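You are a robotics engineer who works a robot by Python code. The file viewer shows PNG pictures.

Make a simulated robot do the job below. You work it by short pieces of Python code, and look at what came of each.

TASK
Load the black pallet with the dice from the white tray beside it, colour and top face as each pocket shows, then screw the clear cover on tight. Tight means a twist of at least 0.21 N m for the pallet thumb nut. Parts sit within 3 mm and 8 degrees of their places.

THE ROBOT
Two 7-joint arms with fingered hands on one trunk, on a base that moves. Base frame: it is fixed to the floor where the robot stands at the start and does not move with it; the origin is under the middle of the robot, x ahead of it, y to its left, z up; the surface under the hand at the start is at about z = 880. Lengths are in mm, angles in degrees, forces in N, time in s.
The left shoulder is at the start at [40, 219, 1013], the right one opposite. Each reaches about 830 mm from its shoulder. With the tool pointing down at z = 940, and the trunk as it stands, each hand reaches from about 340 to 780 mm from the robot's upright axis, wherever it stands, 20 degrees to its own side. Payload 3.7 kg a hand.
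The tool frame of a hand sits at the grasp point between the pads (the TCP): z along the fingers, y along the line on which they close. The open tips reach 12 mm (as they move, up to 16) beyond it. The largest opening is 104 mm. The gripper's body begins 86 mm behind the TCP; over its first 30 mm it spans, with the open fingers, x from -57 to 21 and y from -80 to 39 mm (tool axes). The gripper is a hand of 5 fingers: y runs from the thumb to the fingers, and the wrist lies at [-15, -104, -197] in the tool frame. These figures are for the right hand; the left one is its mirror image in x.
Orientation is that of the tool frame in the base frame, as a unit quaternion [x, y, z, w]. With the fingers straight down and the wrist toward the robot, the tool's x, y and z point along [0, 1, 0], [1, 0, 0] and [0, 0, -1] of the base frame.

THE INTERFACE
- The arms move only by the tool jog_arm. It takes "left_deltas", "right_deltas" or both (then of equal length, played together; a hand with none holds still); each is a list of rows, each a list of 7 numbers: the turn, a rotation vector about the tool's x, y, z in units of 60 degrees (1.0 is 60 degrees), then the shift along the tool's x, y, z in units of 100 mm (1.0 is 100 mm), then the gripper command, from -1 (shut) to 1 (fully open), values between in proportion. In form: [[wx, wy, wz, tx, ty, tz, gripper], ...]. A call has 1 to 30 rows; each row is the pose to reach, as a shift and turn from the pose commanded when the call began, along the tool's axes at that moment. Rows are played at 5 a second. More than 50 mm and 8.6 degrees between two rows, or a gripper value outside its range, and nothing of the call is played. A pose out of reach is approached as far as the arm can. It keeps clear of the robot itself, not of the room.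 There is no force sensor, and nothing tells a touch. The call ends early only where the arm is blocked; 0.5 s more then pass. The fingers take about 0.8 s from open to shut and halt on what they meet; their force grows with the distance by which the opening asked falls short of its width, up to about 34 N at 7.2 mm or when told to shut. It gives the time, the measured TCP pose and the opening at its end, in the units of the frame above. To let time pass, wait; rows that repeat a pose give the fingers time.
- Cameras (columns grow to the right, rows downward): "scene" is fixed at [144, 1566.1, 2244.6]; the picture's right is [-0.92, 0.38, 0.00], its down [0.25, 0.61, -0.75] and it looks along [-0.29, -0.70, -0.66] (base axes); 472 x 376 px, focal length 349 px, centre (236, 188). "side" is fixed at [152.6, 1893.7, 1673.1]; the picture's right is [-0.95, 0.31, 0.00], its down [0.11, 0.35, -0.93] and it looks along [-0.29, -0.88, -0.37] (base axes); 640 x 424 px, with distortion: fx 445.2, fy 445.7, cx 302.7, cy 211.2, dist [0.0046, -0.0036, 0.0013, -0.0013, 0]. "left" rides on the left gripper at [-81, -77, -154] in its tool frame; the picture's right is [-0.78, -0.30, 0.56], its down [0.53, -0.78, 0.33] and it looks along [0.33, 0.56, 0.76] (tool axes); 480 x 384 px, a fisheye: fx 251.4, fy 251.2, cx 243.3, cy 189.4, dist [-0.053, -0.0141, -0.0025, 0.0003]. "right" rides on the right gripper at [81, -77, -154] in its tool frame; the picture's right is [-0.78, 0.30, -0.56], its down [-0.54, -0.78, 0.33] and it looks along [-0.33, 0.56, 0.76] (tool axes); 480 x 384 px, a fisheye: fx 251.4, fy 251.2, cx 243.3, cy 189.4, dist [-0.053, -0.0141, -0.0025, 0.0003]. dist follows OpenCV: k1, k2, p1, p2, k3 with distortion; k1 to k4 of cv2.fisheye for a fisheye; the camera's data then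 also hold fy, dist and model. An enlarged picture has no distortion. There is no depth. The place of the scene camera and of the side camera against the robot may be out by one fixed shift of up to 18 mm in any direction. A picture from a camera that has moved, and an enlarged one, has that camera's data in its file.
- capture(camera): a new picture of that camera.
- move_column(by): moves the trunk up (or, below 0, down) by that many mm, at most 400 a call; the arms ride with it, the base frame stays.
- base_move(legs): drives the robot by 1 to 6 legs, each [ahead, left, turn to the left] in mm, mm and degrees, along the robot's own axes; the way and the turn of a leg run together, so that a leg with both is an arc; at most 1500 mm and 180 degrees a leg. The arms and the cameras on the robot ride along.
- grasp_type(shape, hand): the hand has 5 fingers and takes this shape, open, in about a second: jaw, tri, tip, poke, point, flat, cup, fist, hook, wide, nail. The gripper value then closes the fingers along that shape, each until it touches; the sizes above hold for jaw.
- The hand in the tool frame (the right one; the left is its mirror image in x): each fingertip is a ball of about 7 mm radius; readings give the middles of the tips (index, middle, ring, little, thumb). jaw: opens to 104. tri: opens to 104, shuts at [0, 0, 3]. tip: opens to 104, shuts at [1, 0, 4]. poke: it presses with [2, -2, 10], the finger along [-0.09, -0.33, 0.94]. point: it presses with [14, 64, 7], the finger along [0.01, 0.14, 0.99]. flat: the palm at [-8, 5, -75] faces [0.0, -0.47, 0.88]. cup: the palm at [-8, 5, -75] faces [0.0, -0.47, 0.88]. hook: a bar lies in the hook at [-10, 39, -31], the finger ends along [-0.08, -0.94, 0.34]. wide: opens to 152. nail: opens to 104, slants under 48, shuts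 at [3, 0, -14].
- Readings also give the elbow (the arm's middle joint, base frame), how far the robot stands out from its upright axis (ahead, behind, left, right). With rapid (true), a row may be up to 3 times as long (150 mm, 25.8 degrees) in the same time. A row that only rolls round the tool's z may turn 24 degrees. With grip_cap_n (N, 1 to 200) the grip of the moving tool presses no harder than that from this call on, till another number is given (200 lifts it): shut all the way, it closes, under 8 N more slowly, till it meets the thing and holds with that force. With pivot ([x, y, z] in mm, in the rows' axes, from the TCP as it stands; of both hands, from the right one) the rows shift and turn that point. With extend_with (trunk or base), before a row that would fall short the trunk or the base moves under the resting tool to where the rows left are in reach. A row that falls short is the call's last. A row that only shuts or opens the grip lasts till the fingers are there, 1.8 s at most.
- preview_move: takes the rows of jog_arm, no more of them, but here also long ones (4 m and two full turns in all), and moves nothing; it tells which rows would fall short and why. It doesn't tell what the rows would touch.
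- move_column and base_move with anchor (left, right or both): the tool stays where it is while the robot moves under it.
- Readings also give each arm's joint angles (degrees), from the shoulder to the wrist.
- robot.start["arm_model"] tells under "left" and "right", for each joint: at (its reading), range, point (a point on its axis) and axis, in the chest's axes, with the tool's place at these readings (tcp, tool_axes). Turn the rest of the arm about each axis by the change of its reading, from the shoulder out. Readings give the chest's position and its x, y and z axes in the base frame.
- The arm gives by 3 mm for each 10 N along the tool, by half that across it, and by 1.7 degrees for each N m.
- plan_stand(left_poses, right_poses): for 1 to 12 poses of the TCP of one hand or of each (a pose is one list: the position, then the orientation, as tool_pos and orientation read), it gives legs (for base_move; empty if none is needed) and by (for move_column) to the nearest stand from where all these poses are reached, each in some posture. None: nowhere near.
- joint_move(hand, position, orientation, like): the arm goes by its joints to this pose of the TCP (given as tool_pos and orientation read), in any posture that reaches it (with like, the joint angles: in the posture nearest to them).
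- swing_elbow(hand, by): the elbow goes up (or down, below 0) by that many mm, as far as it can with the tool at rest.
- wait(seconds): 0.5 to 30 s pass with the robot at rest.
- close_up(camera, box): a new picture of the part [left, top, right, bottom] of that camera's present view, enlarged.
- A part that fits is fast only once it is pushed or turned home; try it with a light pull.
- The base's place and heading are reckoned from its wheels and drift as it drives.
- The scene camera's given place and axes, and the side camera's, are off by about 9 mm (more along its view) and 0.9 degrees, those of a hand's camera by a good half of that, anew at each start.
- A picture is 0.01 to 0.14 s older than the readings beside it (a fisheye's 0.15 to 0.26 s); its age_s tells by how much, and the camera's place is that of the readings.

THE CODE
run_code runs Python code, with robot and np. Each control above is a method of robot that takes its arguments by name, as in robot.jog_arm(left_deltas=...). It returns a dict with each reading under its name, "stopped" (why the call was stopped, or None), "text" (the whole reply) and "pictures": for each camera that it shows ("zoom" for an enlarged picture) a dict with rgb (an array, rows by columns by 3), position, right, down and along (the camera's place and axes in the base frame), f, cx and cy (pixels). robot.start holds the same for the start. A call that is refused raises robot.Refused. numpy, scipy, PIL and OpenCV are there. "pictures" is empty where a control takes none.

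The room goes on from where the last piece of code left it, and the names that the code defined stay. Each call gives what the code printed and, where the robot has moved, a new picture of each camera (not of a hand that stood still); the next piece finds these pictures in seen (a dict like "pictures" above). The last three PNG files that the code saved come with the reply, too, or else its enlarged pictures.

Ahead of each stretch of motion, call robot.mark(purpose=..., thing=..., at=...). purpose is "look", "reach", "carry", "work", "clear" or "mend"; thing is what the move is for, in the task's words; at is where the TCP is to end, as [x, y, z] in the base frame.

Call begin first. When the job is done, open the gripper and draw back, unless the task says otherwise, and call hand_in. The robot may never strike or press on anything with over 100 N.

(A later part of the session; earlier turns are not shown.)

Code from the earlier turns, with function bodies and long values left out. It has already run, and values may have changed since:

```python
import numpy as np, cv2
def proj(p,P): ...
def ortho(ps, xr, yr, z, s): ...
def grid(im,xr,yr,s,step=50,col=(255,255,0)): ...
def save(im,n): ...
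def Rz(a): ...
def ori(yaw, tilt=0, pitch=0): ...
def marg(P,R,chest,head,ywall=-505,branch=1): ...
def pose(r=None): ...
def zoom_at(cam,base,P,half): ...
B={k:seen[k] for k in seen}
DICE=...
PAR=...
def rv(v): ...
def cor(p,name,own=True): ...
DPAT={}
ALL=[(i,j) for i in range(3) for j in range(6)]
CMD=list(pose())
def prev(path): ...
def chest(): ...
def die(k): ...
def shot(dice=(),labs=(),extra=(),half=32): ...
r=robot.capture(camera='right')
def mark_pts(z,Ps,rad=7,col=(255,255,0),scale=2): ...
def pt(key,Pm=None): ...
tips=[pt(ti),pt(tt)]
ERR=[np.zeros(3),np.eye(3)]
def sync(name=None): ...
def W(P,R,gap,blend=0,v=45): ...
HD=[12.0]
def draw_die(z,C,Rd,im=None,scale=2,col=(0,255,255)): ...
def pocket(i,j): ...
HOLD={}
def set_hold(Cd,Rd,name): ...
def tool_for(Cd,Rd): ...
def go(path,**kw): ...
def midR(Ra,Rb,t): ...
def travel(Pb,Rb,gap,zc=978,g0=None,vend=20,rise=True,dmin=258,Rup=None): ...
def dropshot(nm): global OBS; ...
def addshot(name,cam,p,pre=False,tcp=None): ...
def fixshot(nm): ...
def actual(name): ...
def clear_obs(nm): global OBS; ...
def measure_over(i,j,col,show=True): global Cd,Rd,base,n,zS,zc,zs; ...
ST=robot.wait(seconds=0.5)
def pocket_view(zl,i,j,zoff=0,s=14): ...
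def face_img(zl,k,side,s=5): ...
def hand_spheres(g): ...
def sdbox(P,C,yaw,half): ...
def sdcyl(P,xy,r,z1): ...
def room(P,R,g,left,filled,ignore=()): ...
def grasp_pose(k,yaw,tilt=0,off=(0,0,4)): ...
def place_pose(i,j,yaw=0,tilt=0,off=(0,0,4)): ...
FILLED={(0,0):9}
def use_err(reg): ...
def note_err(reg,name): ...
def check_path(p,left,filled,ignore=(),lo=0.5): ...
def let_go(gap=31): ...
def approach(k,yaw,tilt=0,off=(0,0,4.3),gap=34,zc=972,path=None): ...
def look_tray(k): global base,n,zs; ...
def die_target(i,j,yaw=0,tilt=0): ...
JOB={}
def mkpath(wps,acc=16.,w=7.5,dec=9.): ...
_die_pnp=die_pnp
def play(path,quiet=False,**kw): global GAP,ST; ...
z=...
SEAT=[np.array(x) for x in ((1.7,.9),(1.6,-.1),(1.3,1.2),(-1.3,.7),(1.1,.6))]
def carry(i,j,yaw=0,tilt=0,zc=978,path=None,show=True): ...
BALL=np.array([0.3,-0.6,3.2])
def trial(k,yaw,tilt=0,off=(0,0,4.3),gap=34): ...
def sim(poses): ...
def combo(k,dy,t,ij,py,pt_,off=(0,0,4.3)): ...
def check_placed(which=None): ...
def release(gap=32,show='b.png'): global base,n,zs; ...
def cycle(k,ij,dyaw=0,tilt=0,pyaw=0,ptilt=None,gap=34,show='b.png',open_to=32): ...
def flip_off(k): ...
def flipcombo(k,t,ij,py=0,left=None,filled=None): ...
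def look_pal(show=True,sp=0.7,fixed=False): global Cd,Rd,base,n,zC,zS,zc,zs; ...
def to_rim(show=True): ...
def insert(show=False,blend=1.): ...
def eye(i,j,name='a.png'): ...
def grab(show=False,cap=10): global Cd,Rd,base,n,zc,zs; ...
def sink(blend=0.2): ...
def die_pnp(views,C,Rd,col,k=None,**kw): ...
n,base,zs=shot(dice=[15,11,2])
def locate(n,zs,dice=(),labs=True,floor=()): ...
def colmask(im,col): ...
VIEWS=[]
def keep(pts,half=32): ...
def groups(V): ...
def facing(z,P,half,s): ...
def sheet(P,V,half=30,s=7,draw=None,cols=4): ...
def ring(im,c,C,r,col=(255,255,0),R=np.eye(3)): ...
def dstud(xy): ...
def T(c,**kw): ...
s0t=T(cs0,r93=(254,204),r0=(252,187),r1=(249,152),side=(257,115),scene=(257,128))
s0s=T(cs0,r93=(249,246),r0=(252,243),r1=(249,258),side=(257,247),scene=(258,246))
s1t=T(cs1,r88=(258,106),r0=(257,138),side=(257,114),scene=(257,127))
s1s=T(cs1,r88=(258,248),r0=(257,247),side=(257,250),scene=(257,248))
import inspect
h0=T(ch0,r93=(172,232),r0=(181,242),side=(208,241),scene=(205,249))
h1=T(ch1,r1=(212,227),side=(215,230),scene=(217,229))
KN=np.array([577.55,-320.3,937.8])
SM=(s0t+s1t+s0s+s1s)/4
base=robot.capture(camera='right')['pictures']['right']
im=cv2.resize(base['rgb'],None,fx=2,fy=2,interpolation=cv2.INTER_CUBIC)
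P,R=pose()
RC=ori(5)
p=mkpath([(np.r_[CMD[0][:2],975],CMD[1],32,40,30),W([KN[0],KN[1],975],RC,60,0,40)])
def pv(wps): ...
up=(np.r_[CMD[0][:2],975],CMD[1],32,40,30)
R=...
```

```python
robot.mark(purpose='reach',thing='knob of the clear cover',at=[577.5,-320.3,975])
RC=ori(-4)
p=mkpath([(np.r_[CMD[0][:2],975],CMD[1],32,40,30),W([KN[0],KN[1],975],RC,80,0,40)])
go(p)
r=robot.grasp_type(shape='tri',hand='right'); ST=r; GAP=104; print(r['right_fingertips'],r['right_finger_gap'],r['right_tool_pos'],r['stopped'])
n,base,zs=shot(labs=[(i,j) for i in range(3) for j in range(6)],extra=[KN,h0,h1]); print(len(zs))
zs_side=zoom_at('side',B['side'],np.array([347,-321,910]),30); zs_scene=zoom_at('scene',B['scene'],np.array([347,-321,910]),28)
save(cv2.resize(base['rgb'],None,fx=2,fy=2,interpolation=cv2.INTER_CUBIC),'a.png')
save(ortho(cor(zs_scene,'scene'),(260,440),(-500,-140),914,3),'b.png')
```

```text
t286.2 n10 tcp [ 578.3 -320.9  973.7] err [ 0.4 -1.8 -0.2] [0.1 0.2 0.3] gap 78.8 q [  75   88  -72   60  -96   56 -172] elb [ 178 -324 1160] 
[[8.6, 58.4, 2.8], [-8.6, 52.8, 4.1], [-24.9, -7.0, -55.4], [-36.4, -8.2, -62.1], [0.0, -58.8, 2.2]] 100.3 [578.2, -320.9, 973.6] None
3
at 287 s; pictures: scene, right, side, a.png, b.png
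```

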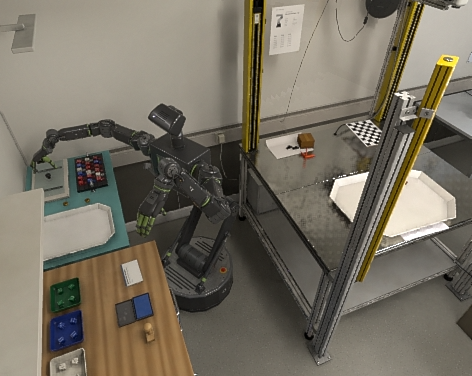

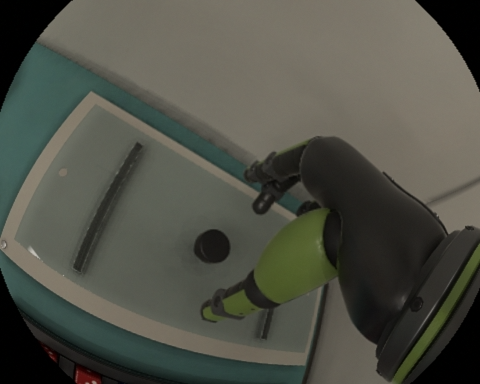

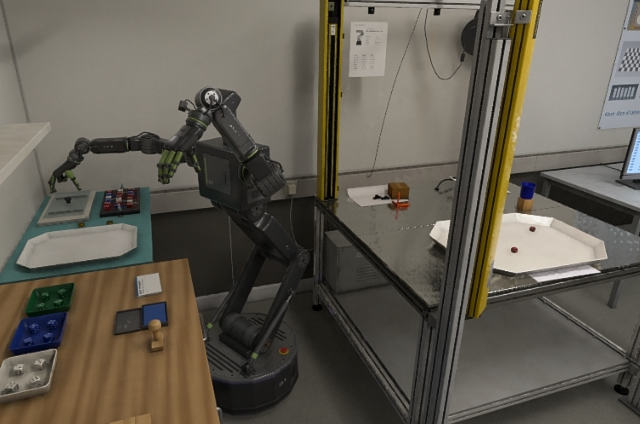

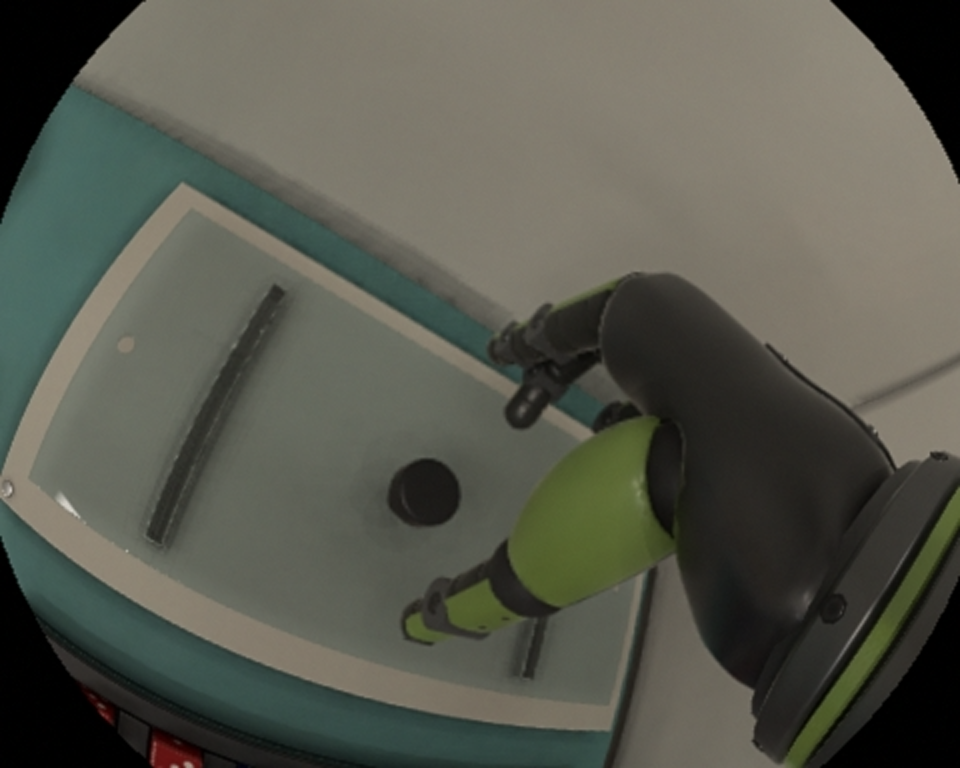

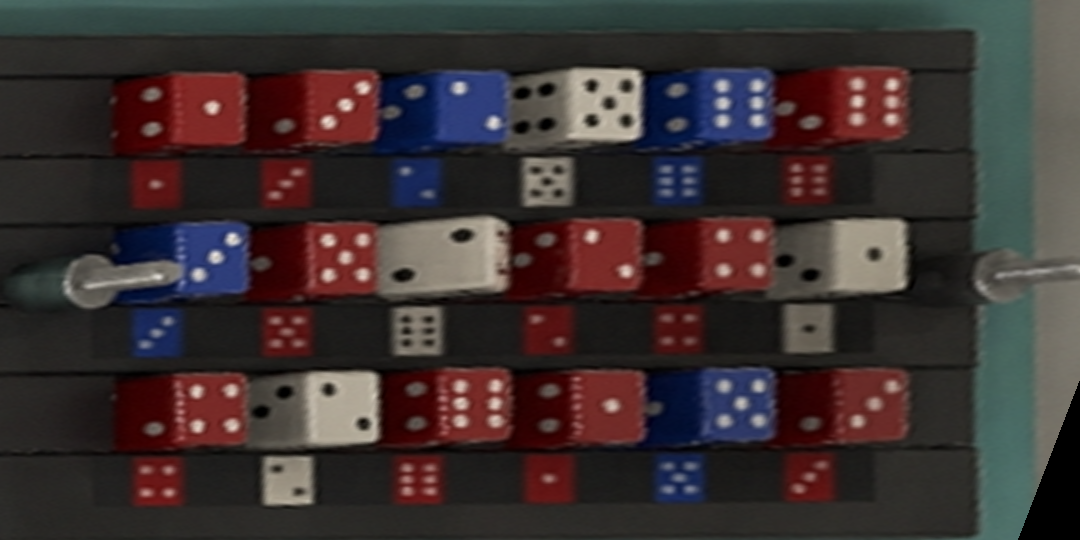

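```python
F,a=pocket(1,2); print(F,a)
z1=cor(zoom_at('side',B['side'],F+[0,0,15],14),'side'); z2=cor(zoom_at('scene',B['scene'],F+[0,0,15],12),'scene')
im,cc=sheet(F+[0,0,15],[('side',z1),('scene',z2)],half=50,s=6); save(im,'a.png')
print([ (nm) for nm,z in VIEWS])
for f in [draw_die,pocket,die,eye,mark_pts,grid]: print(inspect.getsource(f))
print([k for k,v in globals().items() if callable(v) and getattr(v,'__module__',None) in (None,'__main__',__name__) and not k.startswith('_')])
```

```text
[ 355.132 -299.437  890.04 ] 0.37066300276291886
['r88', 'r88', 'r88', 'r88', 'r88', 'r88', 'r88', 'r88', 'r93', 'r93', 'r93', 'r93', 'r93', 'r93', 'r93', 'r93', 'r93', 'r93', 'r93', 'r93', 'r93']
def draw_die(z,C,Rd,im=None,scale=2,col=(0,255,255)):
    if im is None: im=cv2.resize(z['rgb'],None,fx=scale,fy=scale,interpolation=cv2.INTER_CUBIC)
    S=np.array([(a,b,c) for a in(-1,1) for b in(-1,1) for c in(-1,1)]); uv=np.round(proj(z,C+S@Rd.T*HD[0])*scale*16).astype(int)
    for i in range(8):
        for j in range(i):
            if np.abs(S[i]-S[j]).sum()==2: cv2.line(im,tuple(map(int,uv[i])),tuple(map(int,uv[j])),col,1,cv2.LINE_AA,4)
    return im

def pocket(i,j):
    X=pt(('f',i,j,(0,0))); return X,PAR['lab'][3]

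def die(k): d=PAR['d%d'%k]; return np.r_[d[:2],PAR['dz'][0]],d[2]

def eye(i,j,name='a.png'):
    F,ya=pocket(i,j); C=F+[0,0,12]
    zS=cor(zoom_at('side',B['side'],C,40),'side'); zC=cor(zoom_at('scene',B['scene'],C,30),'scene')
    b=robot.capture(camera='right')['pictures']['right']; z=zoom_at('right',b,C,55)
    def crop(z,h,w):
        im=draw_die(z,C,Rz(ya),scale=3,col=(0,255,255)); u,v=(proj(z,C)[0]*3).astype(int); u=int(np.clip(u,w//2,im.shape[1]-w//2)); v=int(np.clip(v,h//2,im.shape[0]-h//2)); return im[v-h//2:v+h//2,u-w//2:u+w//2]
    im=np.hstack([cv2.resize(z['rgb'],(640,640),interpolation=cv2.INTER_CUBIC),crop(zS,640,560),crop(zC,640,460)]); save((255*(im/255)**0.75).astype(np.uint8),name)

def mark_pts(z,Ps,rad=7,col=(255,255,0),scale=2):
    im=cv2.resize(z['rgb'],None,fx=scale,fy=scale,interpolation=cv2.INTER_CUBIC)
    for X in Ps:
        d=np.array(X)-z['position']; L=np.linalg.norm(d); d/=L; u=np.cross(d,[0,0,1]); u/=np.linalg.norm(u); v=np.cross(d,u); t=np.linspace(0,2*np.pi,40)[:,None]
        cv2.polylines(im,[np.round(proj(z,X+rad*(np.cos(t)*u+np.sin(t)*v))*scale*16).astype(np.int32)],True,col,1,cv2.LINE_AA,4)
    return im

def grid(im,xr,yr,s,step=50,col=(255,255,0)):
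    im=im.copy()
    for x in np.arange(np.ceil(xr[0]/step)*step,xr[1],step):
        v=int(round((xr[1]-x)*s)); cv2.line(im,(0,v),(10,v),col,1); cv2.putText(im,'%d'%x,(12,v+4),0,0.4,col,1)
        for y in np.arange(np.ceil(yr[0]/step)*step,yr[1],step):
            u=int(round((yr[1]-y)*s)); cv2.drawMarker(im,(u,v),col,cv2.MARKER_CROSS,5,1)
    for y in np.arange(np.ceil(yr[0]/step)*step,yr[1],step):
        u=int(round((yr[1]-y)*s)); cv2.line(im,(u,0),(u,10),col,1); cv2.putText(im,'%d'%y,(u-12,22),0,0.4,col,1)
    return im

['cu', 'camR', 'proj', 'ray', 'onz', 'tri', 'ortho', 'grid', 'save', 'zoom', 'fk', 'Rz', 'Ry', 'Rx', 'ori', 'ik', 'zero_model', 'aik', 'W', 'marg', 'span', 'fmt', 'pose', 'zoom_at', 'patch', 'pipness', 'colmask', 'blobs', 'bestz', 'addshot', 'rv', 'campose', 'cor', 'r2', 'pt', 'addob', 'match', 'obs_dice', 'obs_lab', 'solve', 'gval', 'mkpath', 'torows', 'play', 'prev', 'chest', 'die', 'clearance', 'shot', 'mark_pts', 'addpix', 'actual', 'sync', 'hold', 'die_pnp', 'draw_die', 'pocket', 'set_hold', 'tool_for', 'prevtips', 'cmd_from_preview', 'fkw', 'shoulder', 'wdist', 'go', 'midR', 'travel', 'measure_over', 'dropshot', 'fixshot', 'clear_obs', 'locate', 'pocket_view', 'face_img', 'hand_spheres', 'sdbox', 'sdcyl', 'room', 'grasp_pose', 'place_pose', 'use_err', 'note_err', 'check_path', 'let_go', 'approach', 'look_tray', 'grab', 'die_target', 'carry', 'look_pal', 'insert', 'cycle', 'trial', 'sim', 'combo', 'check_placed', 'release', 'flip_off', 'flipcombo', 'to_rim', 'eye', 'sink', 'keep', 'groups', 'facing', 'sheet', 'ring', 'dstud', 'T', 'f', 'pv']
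at 287 s; pictures: a.png
```

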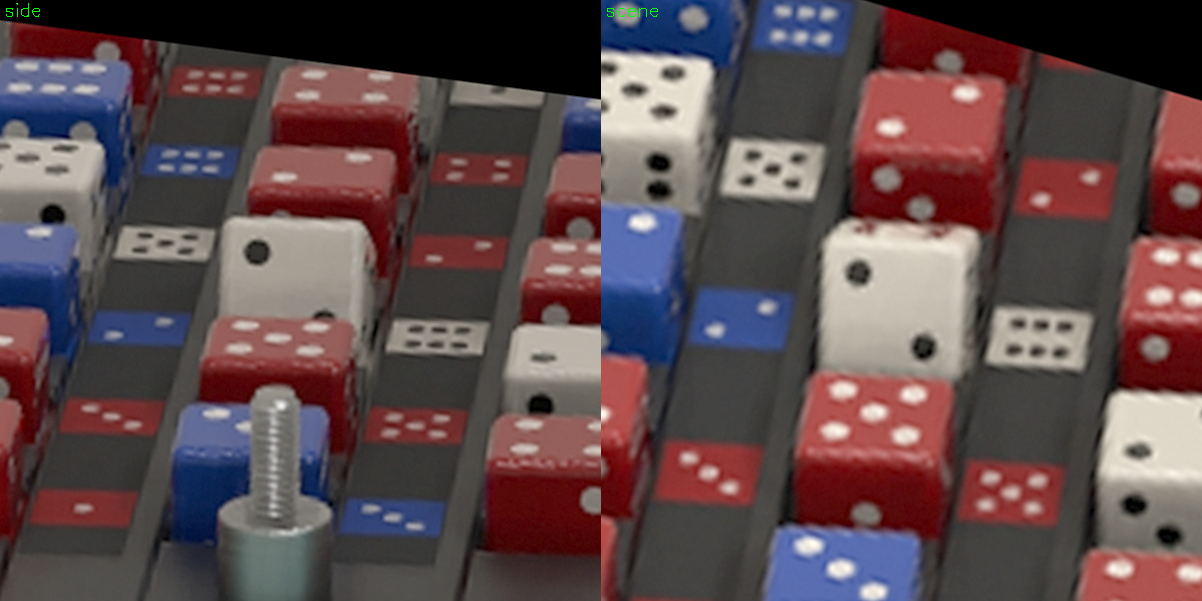

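```python
pA=T(cc,side=(257,251),scene=(858-601,272))
print(HD)
```

```text
[ 361.42 -290.49  916.6 ] [0.09 0.09]
[12.0]
at 287 s; pictures: none, as the robot has not moved
```

```python
from scipy.optimize import least_squares
ps=PAR['dz'][1]; print(ps,DPAT[2],DPAT[6])
def dres(x):
    C=x[:3]; R=rv(x[3:]); A=C+R@[ps,12,ps]; Bq=C+R@[-ps,12,-ps]
    return np.r_[(proj(cc['side'],A)[0]-(257,251))/1.5,(proj(cc['scene'],A)[0]-(257,272))/1.5,(proj(cc['scene'],Bq)[0]-(321,347))/1.5,(proj(cc['side'],Bq)[0]-(324,322))/[2,4],x[4:]/4,(C[0]-F[0])/1.]
o=least_squares(dres,np.r_[F+[0,0,16],30,0,0]); print(o.x.round(2),(o.x[:3]-F).round(2),o.fun.round(1))
Cw,Rw=o.x[:3],rv(o.x[3:])
im,cc=sheet(F+[0,0,15],[('side',z1),('scene',z2)],half=50,s=6,draw=lambda im,c:draw_die(c,Cw,Rw,im,1)); save(im,'a.png')
S=np.array([(0,b,c) for b in(-1,1) for c in(-1,1)]); print((Cw+S@Rw.T*12-F).round(1))
print(FILLED)
```

```text
5.782919020647978 [(0, 0)] [(1, -1), (0, 0), (-1, 1)]
[ 355.42 -297.67  905.64   30.3    -0.     -1.  ] [ 0.29  1.77 15.6 ] [ 0.4  0.  -0.3  0.2  0.2 -0.1 -0.4 -0.1 -0.  -0.3  0.3]
[[  0.1  -2.5  -0.8]
 [  0.  -14.6  19.9]
 [  0.5  18.2  11.3]
 [  0.4   6.1  32. ]]
{(0, 0): 9, (0, 3): 8, (0, 2): 7, (0, 1): 16, (1, 0): 13, (2, 4): 10, (0, 4): 12, (1, 4): 1, (1, 3): 0, (0, 5): 4, (1, 5): 14, (2, 3): 17, (1, 1): 3, (2, 5): 6, (2, 1): 5, (1, 2): 15, (2, 2): 11, (2, 0): 2}
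at 287 s; pictures: a.png
```

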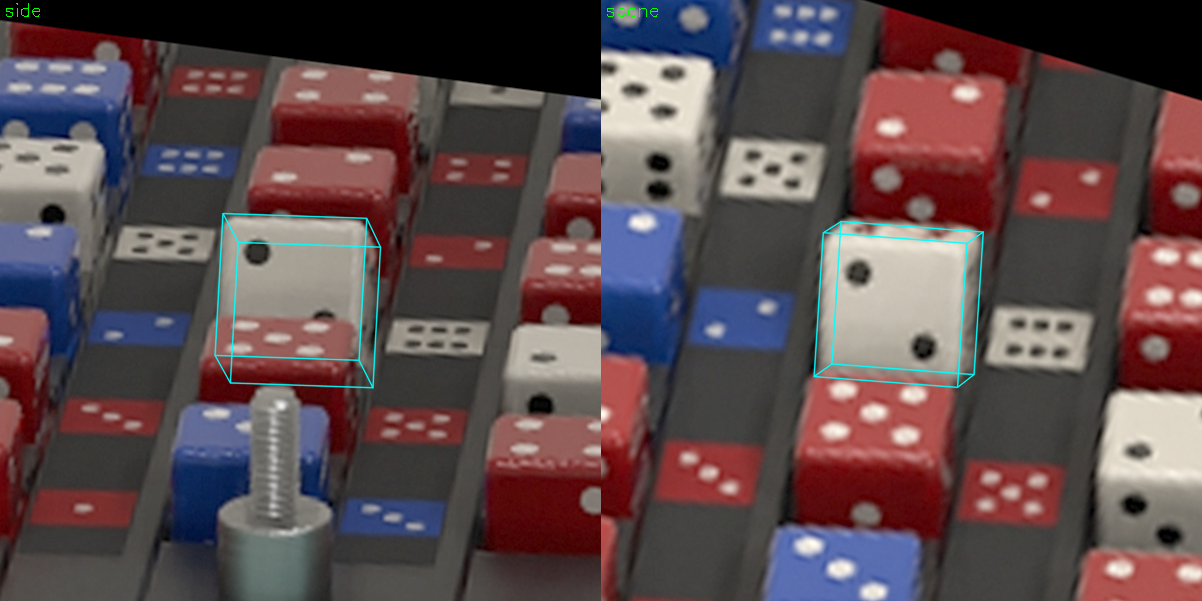

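```python
FILLED.pop((1,2)); Rlev=Rz(0.37)
def room2(P,R,g,C=None,Rd=None):
    S,nm=hand_spheres(g); X=P+S[:,:3]@R.T; C=Cw if C is None else C; Rd=Rw if Rd is None else Rd
    q=np.abs((X-C)@Rd)-12; d=np.linalg.norm(np.maximum(q,0),axis=1)+np.minimum(q.max(1),0)-S[:,3]; return round(d.min(),1),nm[int(d.argmin())]
for t0 in (-15,-10,-5,0):
    R=ori(-0.3,t0); G=Cw+Rw@[0,0,4.3]-R@BALL
    R2=Rlev@Rw.T@R; G2=F+[0,0,13.5+4.3]-R2@BALL
    print(t0,G.round(1),pv([W(G+[0,0,66],R,33,30,45),W(G,R,33),W(G+[0,0,8],R2,33),W(G2,R2,33)]),room(G,R,32,(),FILLED),room2(G,R,32),room(G2,R2,31,(),FILLED),marg(G,R,chest(),30))
print(JOB,DICE[15],SEAT[-5:])
```

```text
-15 [ 356.  -301.   912.4] ok [(-1.7, 'p22', 'index'), (2.8, 'pallet', 'thumb')] (np.float64(3.2), 'thumb') [(-2.6, 'p22', 'index'), (1.5, 'pallet', 'thumb')] 38.08210156072869
-10 [ 356.  -300.7  912.5] ok [(-1.6, 'p22', 'index'), (2.8, 'pallet', 'thumb')] (np.float64(3.2), 'thumb') [(-2.8, 'p22', 'index'), (1.5, 'pallet', 'thumb')] 34.84586011731186
-5 [ 356.  -300.4  912.5] ok [(-1.5, 'p22', 'index'), (2.8, 'pallet', 'thumb')] (np.float64(3.2), 'thumb') [(-3.1, 'p22', 'index'), (1.5, 'pallet', 'thumb')] 31.75602286585122
0 [ 356.  -300.1  912.6] ok [(-1.5, 'p22', 'index'), (2.9, 'pallet', 'thumb')] (np.float64(3.2), 'thumb') [(-3.4, 'p22', 'index'), (1.5, 'pallet', 'thumb')] 28.8330418629251
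{'k': 2, 'yaw': np.float64(3.1713537329241586), 'tilt': 0, 'off': (0, 0, 4.3), 'gap': 34, 'ij': (2, 0), 'Rd': array([[ 1.   , -0.006,  0.   ],
       [ 0.006,  1.   ,  0.   ],
       [ 0.   ,  0.   ,  1.   ]]), 'rel': array([0.557, 0.554, 1.742]), 'rot': array([-0.996, -0.48 ,  0.197])} ('w', 2, 517, 64, 42) [array([ 0.651, -0.821]), array([ 1.638, -0.154]), array([0.143, 0.117]), array([0.009, 0.056]), array([0.567, 0.273])]
at 287 s; pictures: scene, side
```

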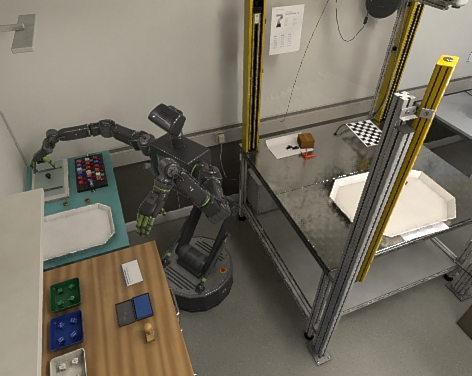

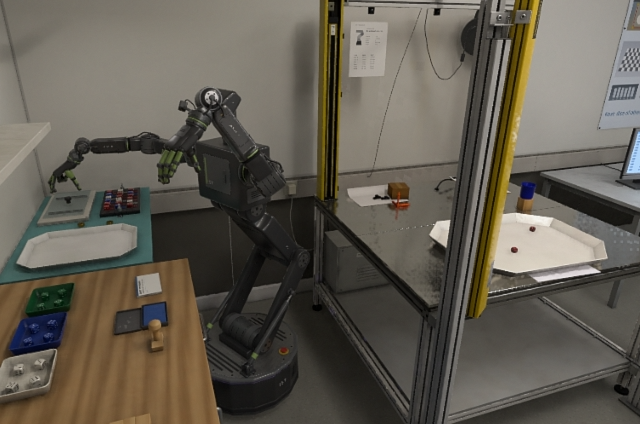

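```python
for pitch in (0,4,7,-4,-7):
  for off in (5,6.5,8):
    R=ori(-0.3,-15,pitch); G=Cw+Rw@[0,0,off]-R@BALL
    R2=Rlev@Rw.T@R; G2=F+[0,0,12+1.5+off]-R2@BALL
    b=[(Rw.T@(G+R@(BALL+[0,s*19,0])-Cw))[2].round(1) for s in(1,-1)]
    print(pitch,off,'contacts idx,thumb',b,room(G,R,31,(),FILLED),room(G2,R2,24,(),FILLED)[0],room(G2,R2,30,(),FILLED))
```

```text
0 5 contacts idx,thumb [np.float64(5.0), np.float64(5.0)] [(-0.9, 'p22', 'index'), (3.4, 'pallet', 'thumb')] (0.3, 'p22', 'index') [(-1.7, 'p22', 'index'), (2.2, 'pallet', 'thumb')]
0 6.5 contacts idx,thumb [np.float64(6.5), np.float64(6.5)] [(-0.1, 'p22', 'index'), (4.7, 'pallet', 'thumb')] (1.3, 'p22', 'index') [(-0.4, 'p22', 'index'), (3.7, 'pallet', 'thumb')]
0 8 contacts idx,thumb [np.float64(8.0), np.float64(8.0)] [(0.8, 'p22', 'index'), (6.0, 'pallet', 'thumb')] (2.4, 'p22', 'index') [(0.7, 'p22', 'index'), (5.2, 'pallet', 'thumb')]
4 5 contacts idx,thumb [np.float64(3.8), np.float64(6.2)] [(-3.4, 'p22', 'index'), (2.0, 'pallet', 'index')] (-1.3, 'p22', 'index') [(-3.8, 'p22', 'index'), (0.9, 'pallet', 'index')]
4 6.5 contacts idx,thumb [np.float64(5.3), np.float64(7.7)] [(-2.2, 'p22', 'index'), (3.2, 'pallet', 'index')] (-0.5, 'p22', 'index') [(-2.6, 'p22', 'index'), (2.4, 'pallet', 'index')]
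4 8 contacts idx,thumb [np.float64(6.8), np.float64(9.2)] [(-1.1, 'p22', 'index'), (4.5, 'pallet', 'index')] (0.5, 'p22', 'index') [(-1.3, 'p22', 'index'), (3.9, 'pallet', 'index')]
7 5 contacts idx,thumb [np.float64(3.0), np.float64(7.0)] [(-5.2, 'p22', 'index'), (0.7, 'pallet', 'index')] (-2.2, 'p22', 'index') [(-5.1, 'p22', 'index'), (-0.1, 'pallet', 'index')]
7 6.5 contacts idx,thumb [np.float64(4.5), np.float64(8.5)] [(-4.1, 'p22', 'index'), (2.0, 'pallet', 'index')] (-1.6, 'p22', 'index') [(-4.2, 'p22', 'index'), (1.4, 'pallet', 'index')]
7 8 contacts idx,thumb [np.float64(6.0), np.float64(10.0)] [(-2.9, 'p22', 'index'), (3.3, 'pallet', 'index')] (-0.8, 'p22', 'index') [(-2.9, 'p22', 'index'), (2.9, 'pallet', 'index')]
-4 5 contacts idx,thumb [np.float64(6.1), np.float64(3.9)] [(1.0, 'p22', 'index'), (1.8, 'pallet', 'thumb')] (1.0, 'pallet', 'thumb') [(0.5, 'p22', 'index'), (0.8, 'pallet', 'thumb')]
-4 6.5 contacts idx,thumb [np.float64(7.6), np.float64(5.4)] [(1.9, 'p22', 'index'), (3.1, 'pallet', 'thumb')] (2.5, 'pallet', 'thumb') [(1.4, 'p22', 'index'), (2.3, 'pallet', 'thumb')]
-4 8 contacts idx,thumb [np.float64(9.1), np.float64(6.9)] [(3.0, 'p22', 'index'), (4.4, 'pallet', 'thumb')] (4.0, 'pallet', 'thumb') [(2.4, 'p22', 'index'), (3.8, 'pallet', 'thumb')]
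-7 5 contacts idx,thumb [np.float64(7.0), np.float64(3.0)] [(0.7, 'pallet', 'thumb'), (2.6, 'p22', 'index')] (0.2, 'pallet', 'thumb') [(-0.1, 'pallet', 'thumb'), (1.8, 'p22', 'index')]
-7 6.5 contacts idx,thumb [np.float64(8.5), np.float64(4.5)] [(2.0, 'pallet', 'thumb'), (3.6, 'p22', 'index')] (1.7, 'pallet', 'thumb') [(1.4, 'pallet', 'thumb'), (2.8, 'p22', 'index')]
-7 8 contacts idx,thumb [np.float64(10.0), np.float64(6.0)] [(3.3, 'pallet', 'thumb'), (4.4, 'p22', 'index')] (3.2, 'pallet', 'thumb') [(2.9, 'pallet', 'thumb'), (3.9, 'p22', 'index')]
at 287 s; pictures: none, as the robot has not moved
```

```python
Rg=ori(-0.3,-15,-5); OFFW=6.3; G=Cw+Rw@[0,0,OFFW]-Rg@BALL
robot.mark(purpose='mend',thing='white die leaning in the pallet pocket showing white 6',at=list(map(float,G)))
r=robot.grasp_type(shape='tip',hand='right'); ST=r; GAP=104
use_err('pal'); ERR[0][:2]=np.median(SEAT,0); print(ERR[0])
p=mkpath([W([G[0]+10,G[1],972],Rg,31,30,45),W(G+[0,0,19],Rg,31,0,20)])
print(len(p),check_path(p[1:],(),FILLED),min(room2(P,R,g) for P,R,g in p)); go(p+p[-1:]*2)
near=sorted(ALL,key=lambda k:np.linalg.norm(pt(('l',*k,(0,0)))-Cw))
n,base,zs=shot(extra=[Cw]+[pt(('l',a,b,(0,0))) for a,b in near]); locate(n,zs); note_err('pal',n)
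z=cor(zoom_at('right',cor(base,n),Cw+[0,0,10],65),n); P,R=actual(n); tips=np.array(ST['right_fingertips'])[[0,4]]; print(tips,P+tips@R.T)
im=mark_pts(z,P+tips@R.T); save(draw_die(z,Cw,Rw,im),'a.png')
```

```text
[0.818 0.415 1.058]
10 ((14.0, 'p02', 'thumb'), 8) (np.float64(6.5), 'thumb')
Traceback (most recent call last):
  File "code91", line 6, in <module>
    print(len(p),check_path(p[1:],(),FILLED),min(room2(P,R,g) for P,R,g in p)); go(p+p[-1:]*2)
                                                                                ~~^^^^^^^^^^^^
  File "code26", line 7, in go
    if 'every row is in reach' not in t: raise RuntimeError('preview: '+t)
                                         ^^^^^^^^^^^^^^^^^^^^^^^^^^^^^^^^^
RuntimeError: preview: right hand would fall short: row 9 (row 9: joint 7 at its end (1 is at the shoulder); short by 14.0 mm and 0.0 degrees; another posture of the arm reaches the last pose; with extend_with the robot looks for a place from which the rows are in reach)
right fingertips at the last pose, as now bent (base frame): [[412.0, -301.0, 935.0], [348.0, -323.0, 974.0], [344.0, -341.0, 978.0], [342.0, -354.0, 982.0], [296.0, -301.0, 926.0]]
at 288 s; pictures: scene, side
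```

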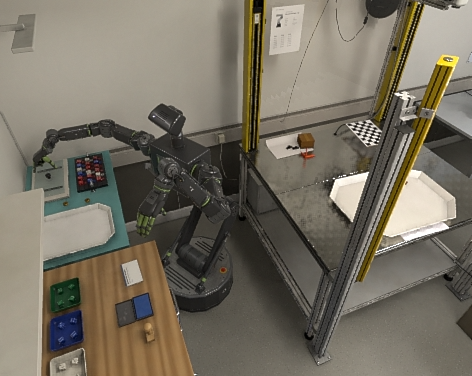

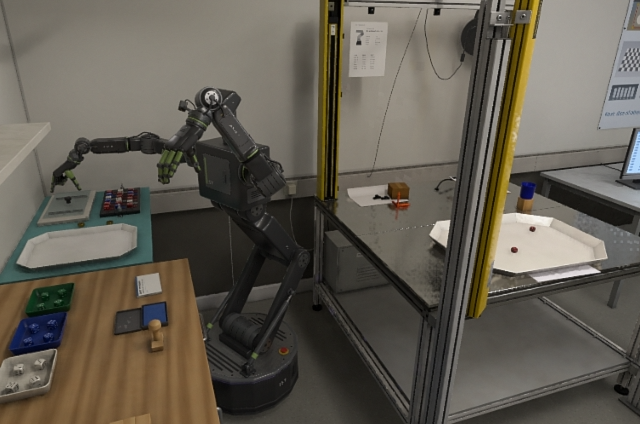

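```python
for t0 in (-10,-5,0):
    R=ori(-0.3,t0,-5); G=Cw+Rw@[0,0,OFFW]-R@BALL; R2=Rlev@Rw.T@R; G2=F+[0,0,13.5+OFFW]-R2@BALL
    print(t0,pv([W([G[0]+10,G[1],972],R,31,30,45),W(G+[0,0,19],R,31,0,20),W(G,R,31)]),room(G,R,31,(),FILLED),room(G2,R2,30,(),FILLED))
```

```text
-10 ok [(2.5, 'p22', 'index'), (2.6, 'pallet', 'thumb')] [(1.6, 'p22', 'index'), (1.8, 'pallet', 'thumb')]
-5 ok [(2.6, 'p22', 'index'), (2.6, 'pallet', 'thumb')] [(1.5, 'p22', 'index'), (1.9, 'pallet', 'thumb')]
0 ok [(2.6, 'p22', 'index'), (2.6, 'pallet', 'thumb')] [(1.3, 'p22', 'index'), (1.9, 'pallet', 'thumb')]
at 288 s; pictures: scene, side
```

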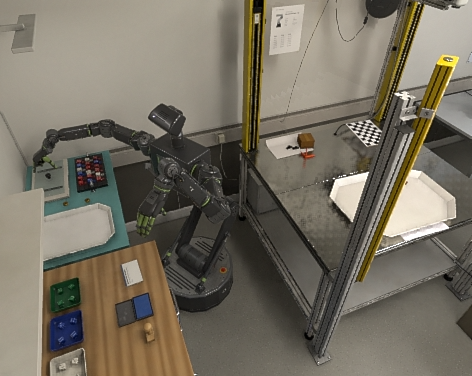

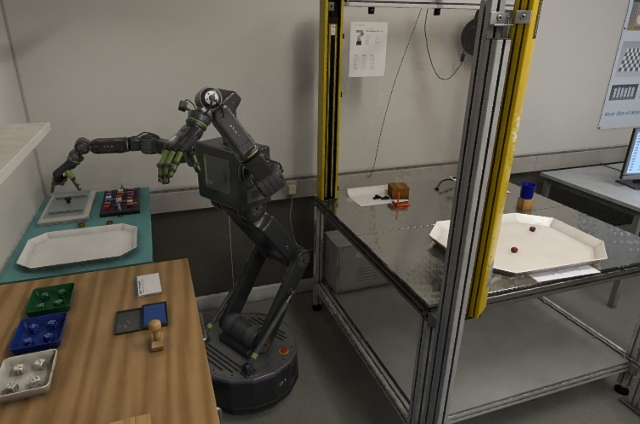

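```python
Rg=ori(-0.3,-5,-5); G=Cw+Rw@[0,0,OFFW]-Rg@BALL
robot.mark(purpose='mend',thing='white die leaning in the pallet pocket showing white 6',at=list(map(float,G)))
p=mkpath([W([G[0]+10,G[1],972],Rg,31,30,45),W(G+[0,0,19],Rg,31,0,20)])
print(len(p),check_path(p[1:],(),FILLED),min(room2(P,R,g) for P,R,g in p)); go(p+p[-1:]*2)
near=sorted(ALL,key=lambda k:np.linalg.norm(pt(('l',*k,(0,0)))-Cw))
n,base,zs=shot(extra=[Cw]+[pt(('l',a,b,(0,0))) for a,b in near]); locate(n,zs); note_err('pal',n)
z=cor(zoom_at('right',cor(base,n),Cw+[0,0,10],65),n); P,R=actual(n); tips=np.array(ST['right_fingertips'])[[0,4]]; print(tips,P+tips@R.T)
im=mark_pts(z,P+tips@R.T); save(draw_die(z,Cw,Rw,im),'a.png')
```

```text
10 ((14.0, 'p02', 'thumb'), 8) (np.float64(6.5), 'thumb')
t291.3 n12 tcp [ 354.8 -303.1  932.7] err [-0.1 -1.3  0.5] [ 0.   0.2 -0. ] gap 32.5 q [  77  131  -95  115  -98   32 -159] elb [ -47 -380 1201] 
 shot r95 labels 15 pips 48 [ 0.58  0.29 -0.33 -0.01  0.08 -0.11]
 act-cmd [ 1.  -0.2  0.9] [-0.03  0.17 -0.02]
[[  0.3  23.4   4.1]
 [  0.  -23.6   2.9]] [[ 379.586 -301.494  931.034]
 [ 332.654 -301.61   928.225]]
at 291 s; pictures: scene, right, side, a.png
```

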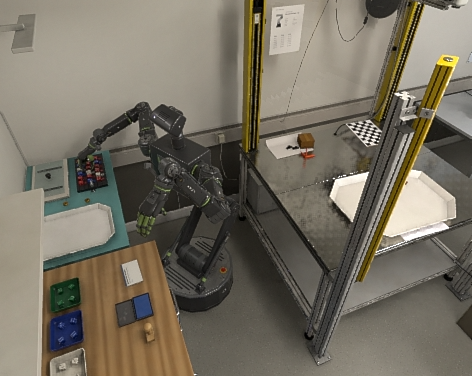

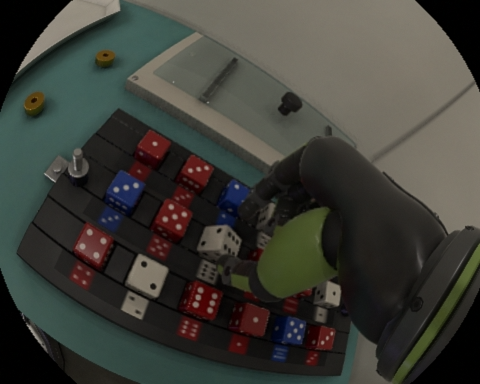

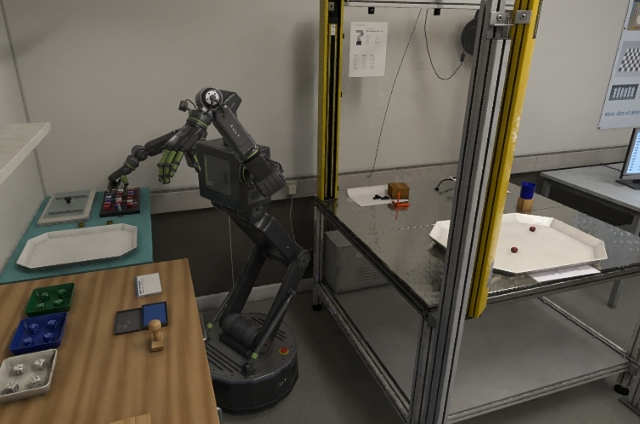

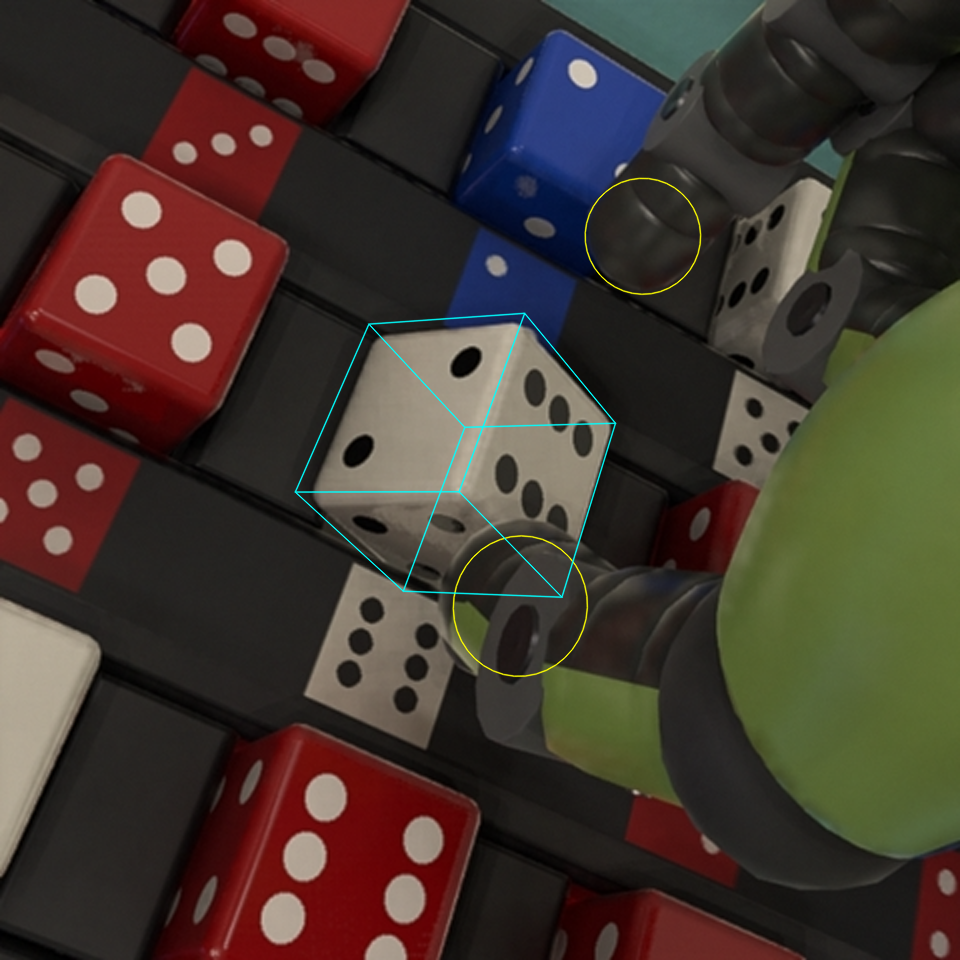

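```python
print(DPAT[15])
JOB.update(k=15,yaw=0,tilt=-5,ij=(1,2),Rd=Rlev)
ERR[0]=0.6*ERR[0]+0.4*np.r_[np.median(SEAT,0),0.8]
p=mkpath([W(G+[0,0,9],Rg,31,3,8),W(G,Rg,31,0,7)]); go(p+[(p[-1][0],p[-1][1],0)],grip_cap_n=10)
n,base,zs=shot(extra=[Cw]+[pt(('l',a,b,(0,0))) for a,b in near]); locate(n,zs); sync(n); print(ERR[0])
z=cor(zoom_at('right',cor(base,n),Cw+[0,0,5],65),n); P,R=actual(n); tips=np.array(ST['right_fingertips'])[[0,4]]; print(tips,P+tips@R.T)
im=mark_pts(z,P+tips@R.T); save(draw_die(z,Cw,Rw,im),'a.png')
```

```text
[(-1, 1), (1, -1)]
t293.6 n4 tcp [ 353.6 -302.2  914.9] err [-1.2 -0.7  1.5] [ 0.2  0.3 -0.1] gap 21.3 q [  78  130  -98  114 -101   29 -157] elb [ -44 -377 1201] 
 shot r96 labels 14 pips 44 [ 0.64  1.63 -0.1   0.08  0.14 -0.03]
[-0.497 -0.668  0.903]
[[  0.2  16.8   4.4]
 [  0.  -17.    3.2]] [[ 371.386 -301.683  911.432]
 [ 337.608 -301.757  909.716]]
at 294 s; pictures: scene, right, side, a.png
```

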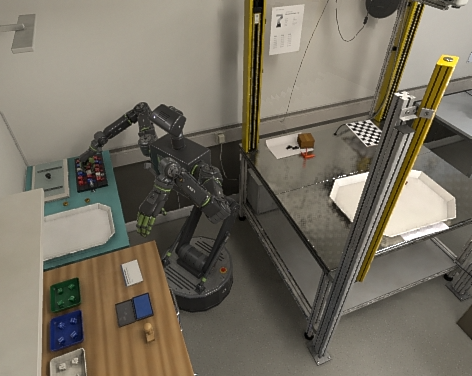

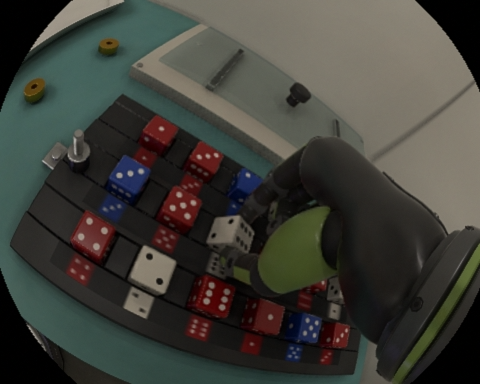

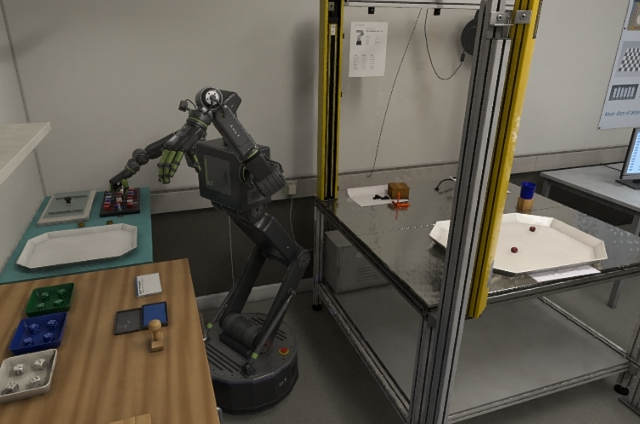

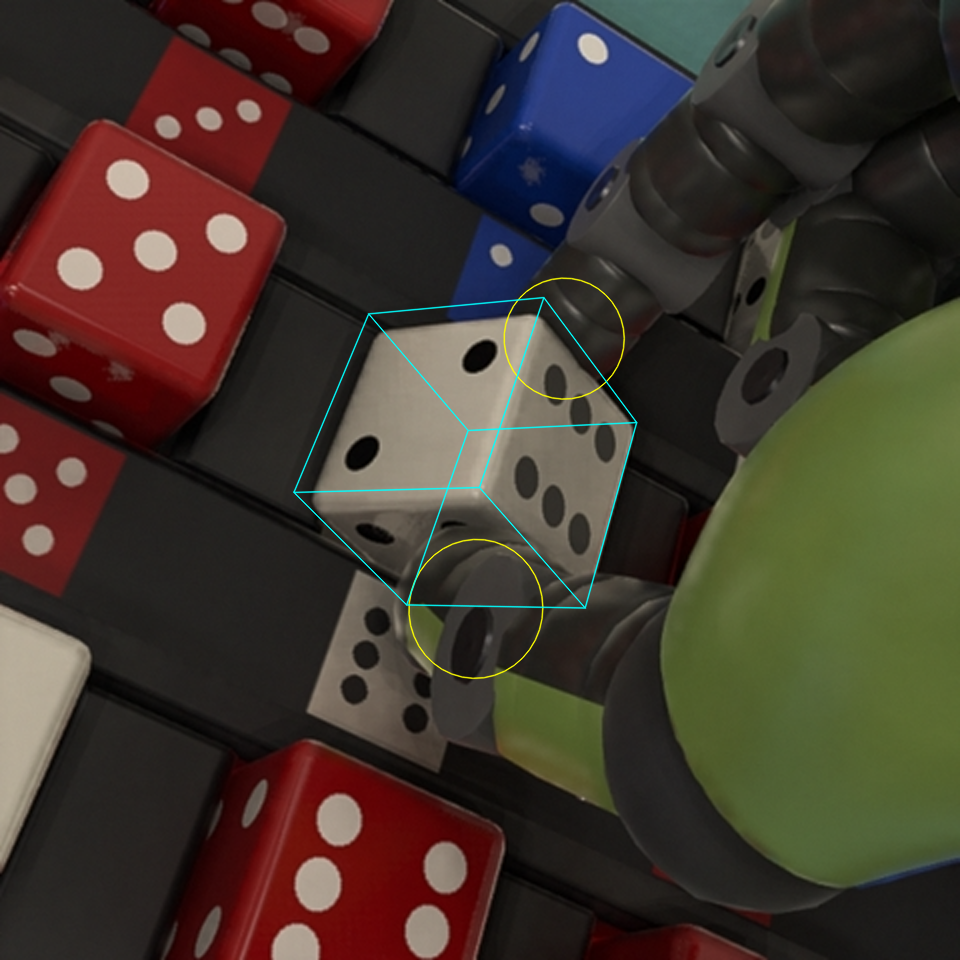

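```python
DPAT[15]=[(a,b) for a in(-1,1) for b in(-1,0,1)]
Cd,Rd,m,sd=_die_pnp([z],Cw,Rw,'w',search=2.,sigp=(.7,.7,.7),sigr=2); set_hold(Cd,Rd,n); print(HOLD['c'])
Pa,Ra=tool_for(Cd+[0,-1.0,4.5],midR(Rd,Rlev,.15)); Pm,Rm=tool_for(np.r_[F[:2],912.5],midR(Rd,Rlev,.6)); Pt,Rt=tool_for(np.r_[F[:2],PAR['lab'][2]+12+1.8],Rlev)
ERR[0][:2]+=np.array([.35,.5])*(np.median(SEAT,0)-ERR[0][:2])
p=mkpath([W(Pa,Ra,0,2,20),W(Pm,Rm,0,2,35),W(Pt,Rt,0,0,35)]); print(len(p),check_path(p,(),FILLED,lo=0)); go(p+p[-1:]*2)
look_pal('a.png',sp=1.0)
```

```text
pnp [('-x', 1), ('+y', 2), ('+z', 6)] dC [-0.71 -0.86  0.1 ] +- [0.16 0.13 0.27] dR [-1.8 -0.9  0.9] +- [0.3 0.4 0.2] h 12.00 rms 0.18
[ 2.85  -0.324  8.897]
8 ((5.1, 'pallet', 'thumb'), 0)
t295.8 n10 tcp [ 355.7 -298.9  920.7] err [ 0.9 -0.5 -0.7] [-0.2 -0.1 -0.1] gap 21.3 q [  80  123  -99  128 -146   56 -132] elb [  -6 -382 1192] 
 shot r97 labels 15 pips 47 [ 1.11 -0.72  0.77  0.1  -0.08 -0.13]
 top 6 shift [-0.1  0.4] pnp [('-x', 0), ('+y', 2), ('+z', 6)] dC [ 0.16 -0.33 -0.27] +- [0.16 0.23 0.18] dR [0.1 0.4 0.9] +- [0.3 0.2 0.2] h 12.00 rms 0.09
 die-pocket [ 1.   -0.21 10.09] rot [-0.1  0.1  0.9] act-cmd [ 0.8 -0.4  0.3]
at 296 s; pictures: scene, right, side, a.png
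```

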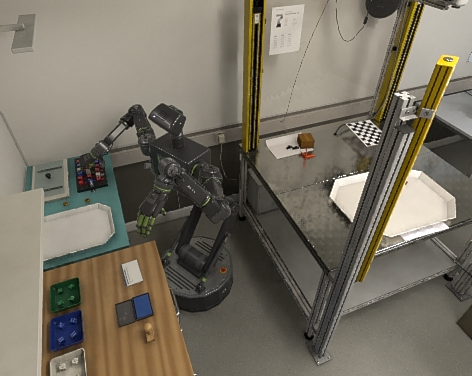

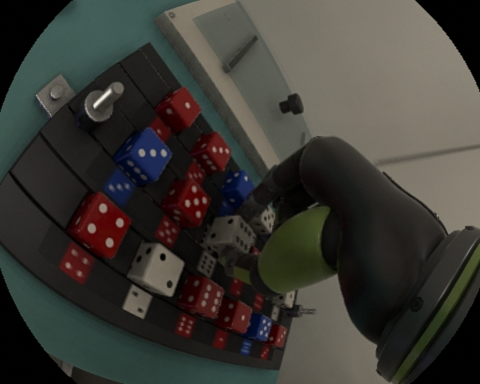

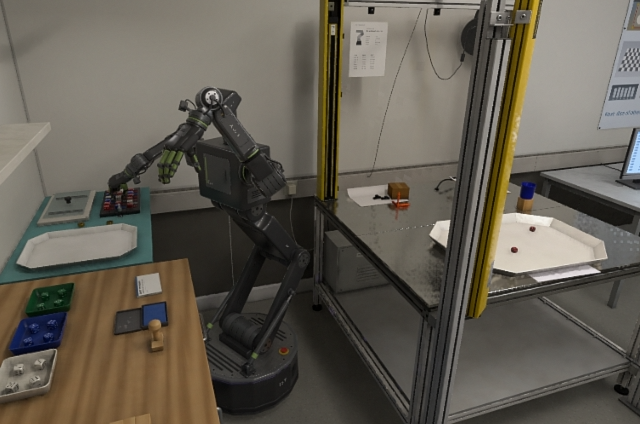

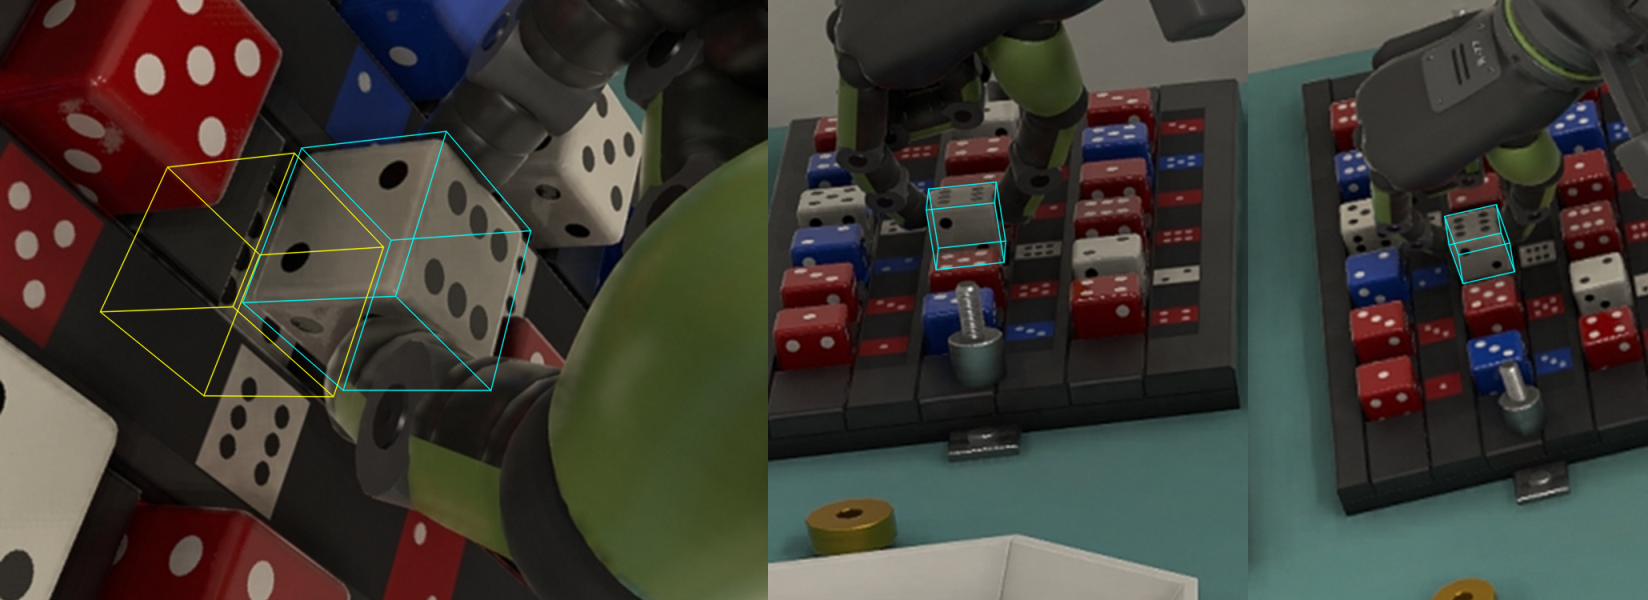

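```python
insert('a.png',blend=0.3)
```

```text
t296.9 n4 tcp [ 353.9 -299.   914. ] err [ 0.1 -0.7  1.4] [-0.1  0.1  0.1] gap 21.3 q [  81  123 -100  128 -147   56 -131] elb [  -4 -381 1183] 
 shot r98 labels 16 pips 49 [-0.38  0.04 -0.07  0.05  0.1  -0.02]
 top 6 shift [ 0.2 -0.1] pnp [('-x', 2), ('+y', 2), ('+z', 6)] dC [ 0.06 -0.06 -0.01] +- [0.14 0.22 0.17] dR [-0.2 -0.2  0.6] +- [0.3 0.2 0.2] h 12.00 rms 2.16
 die-pocket [-0.35 -0.11  1.21] rot [-0.3  0.1  0.9] act-cmd [ 0.3 -0.2  0.3]
at 297 s; pictures: scene, right, side, a.png
```

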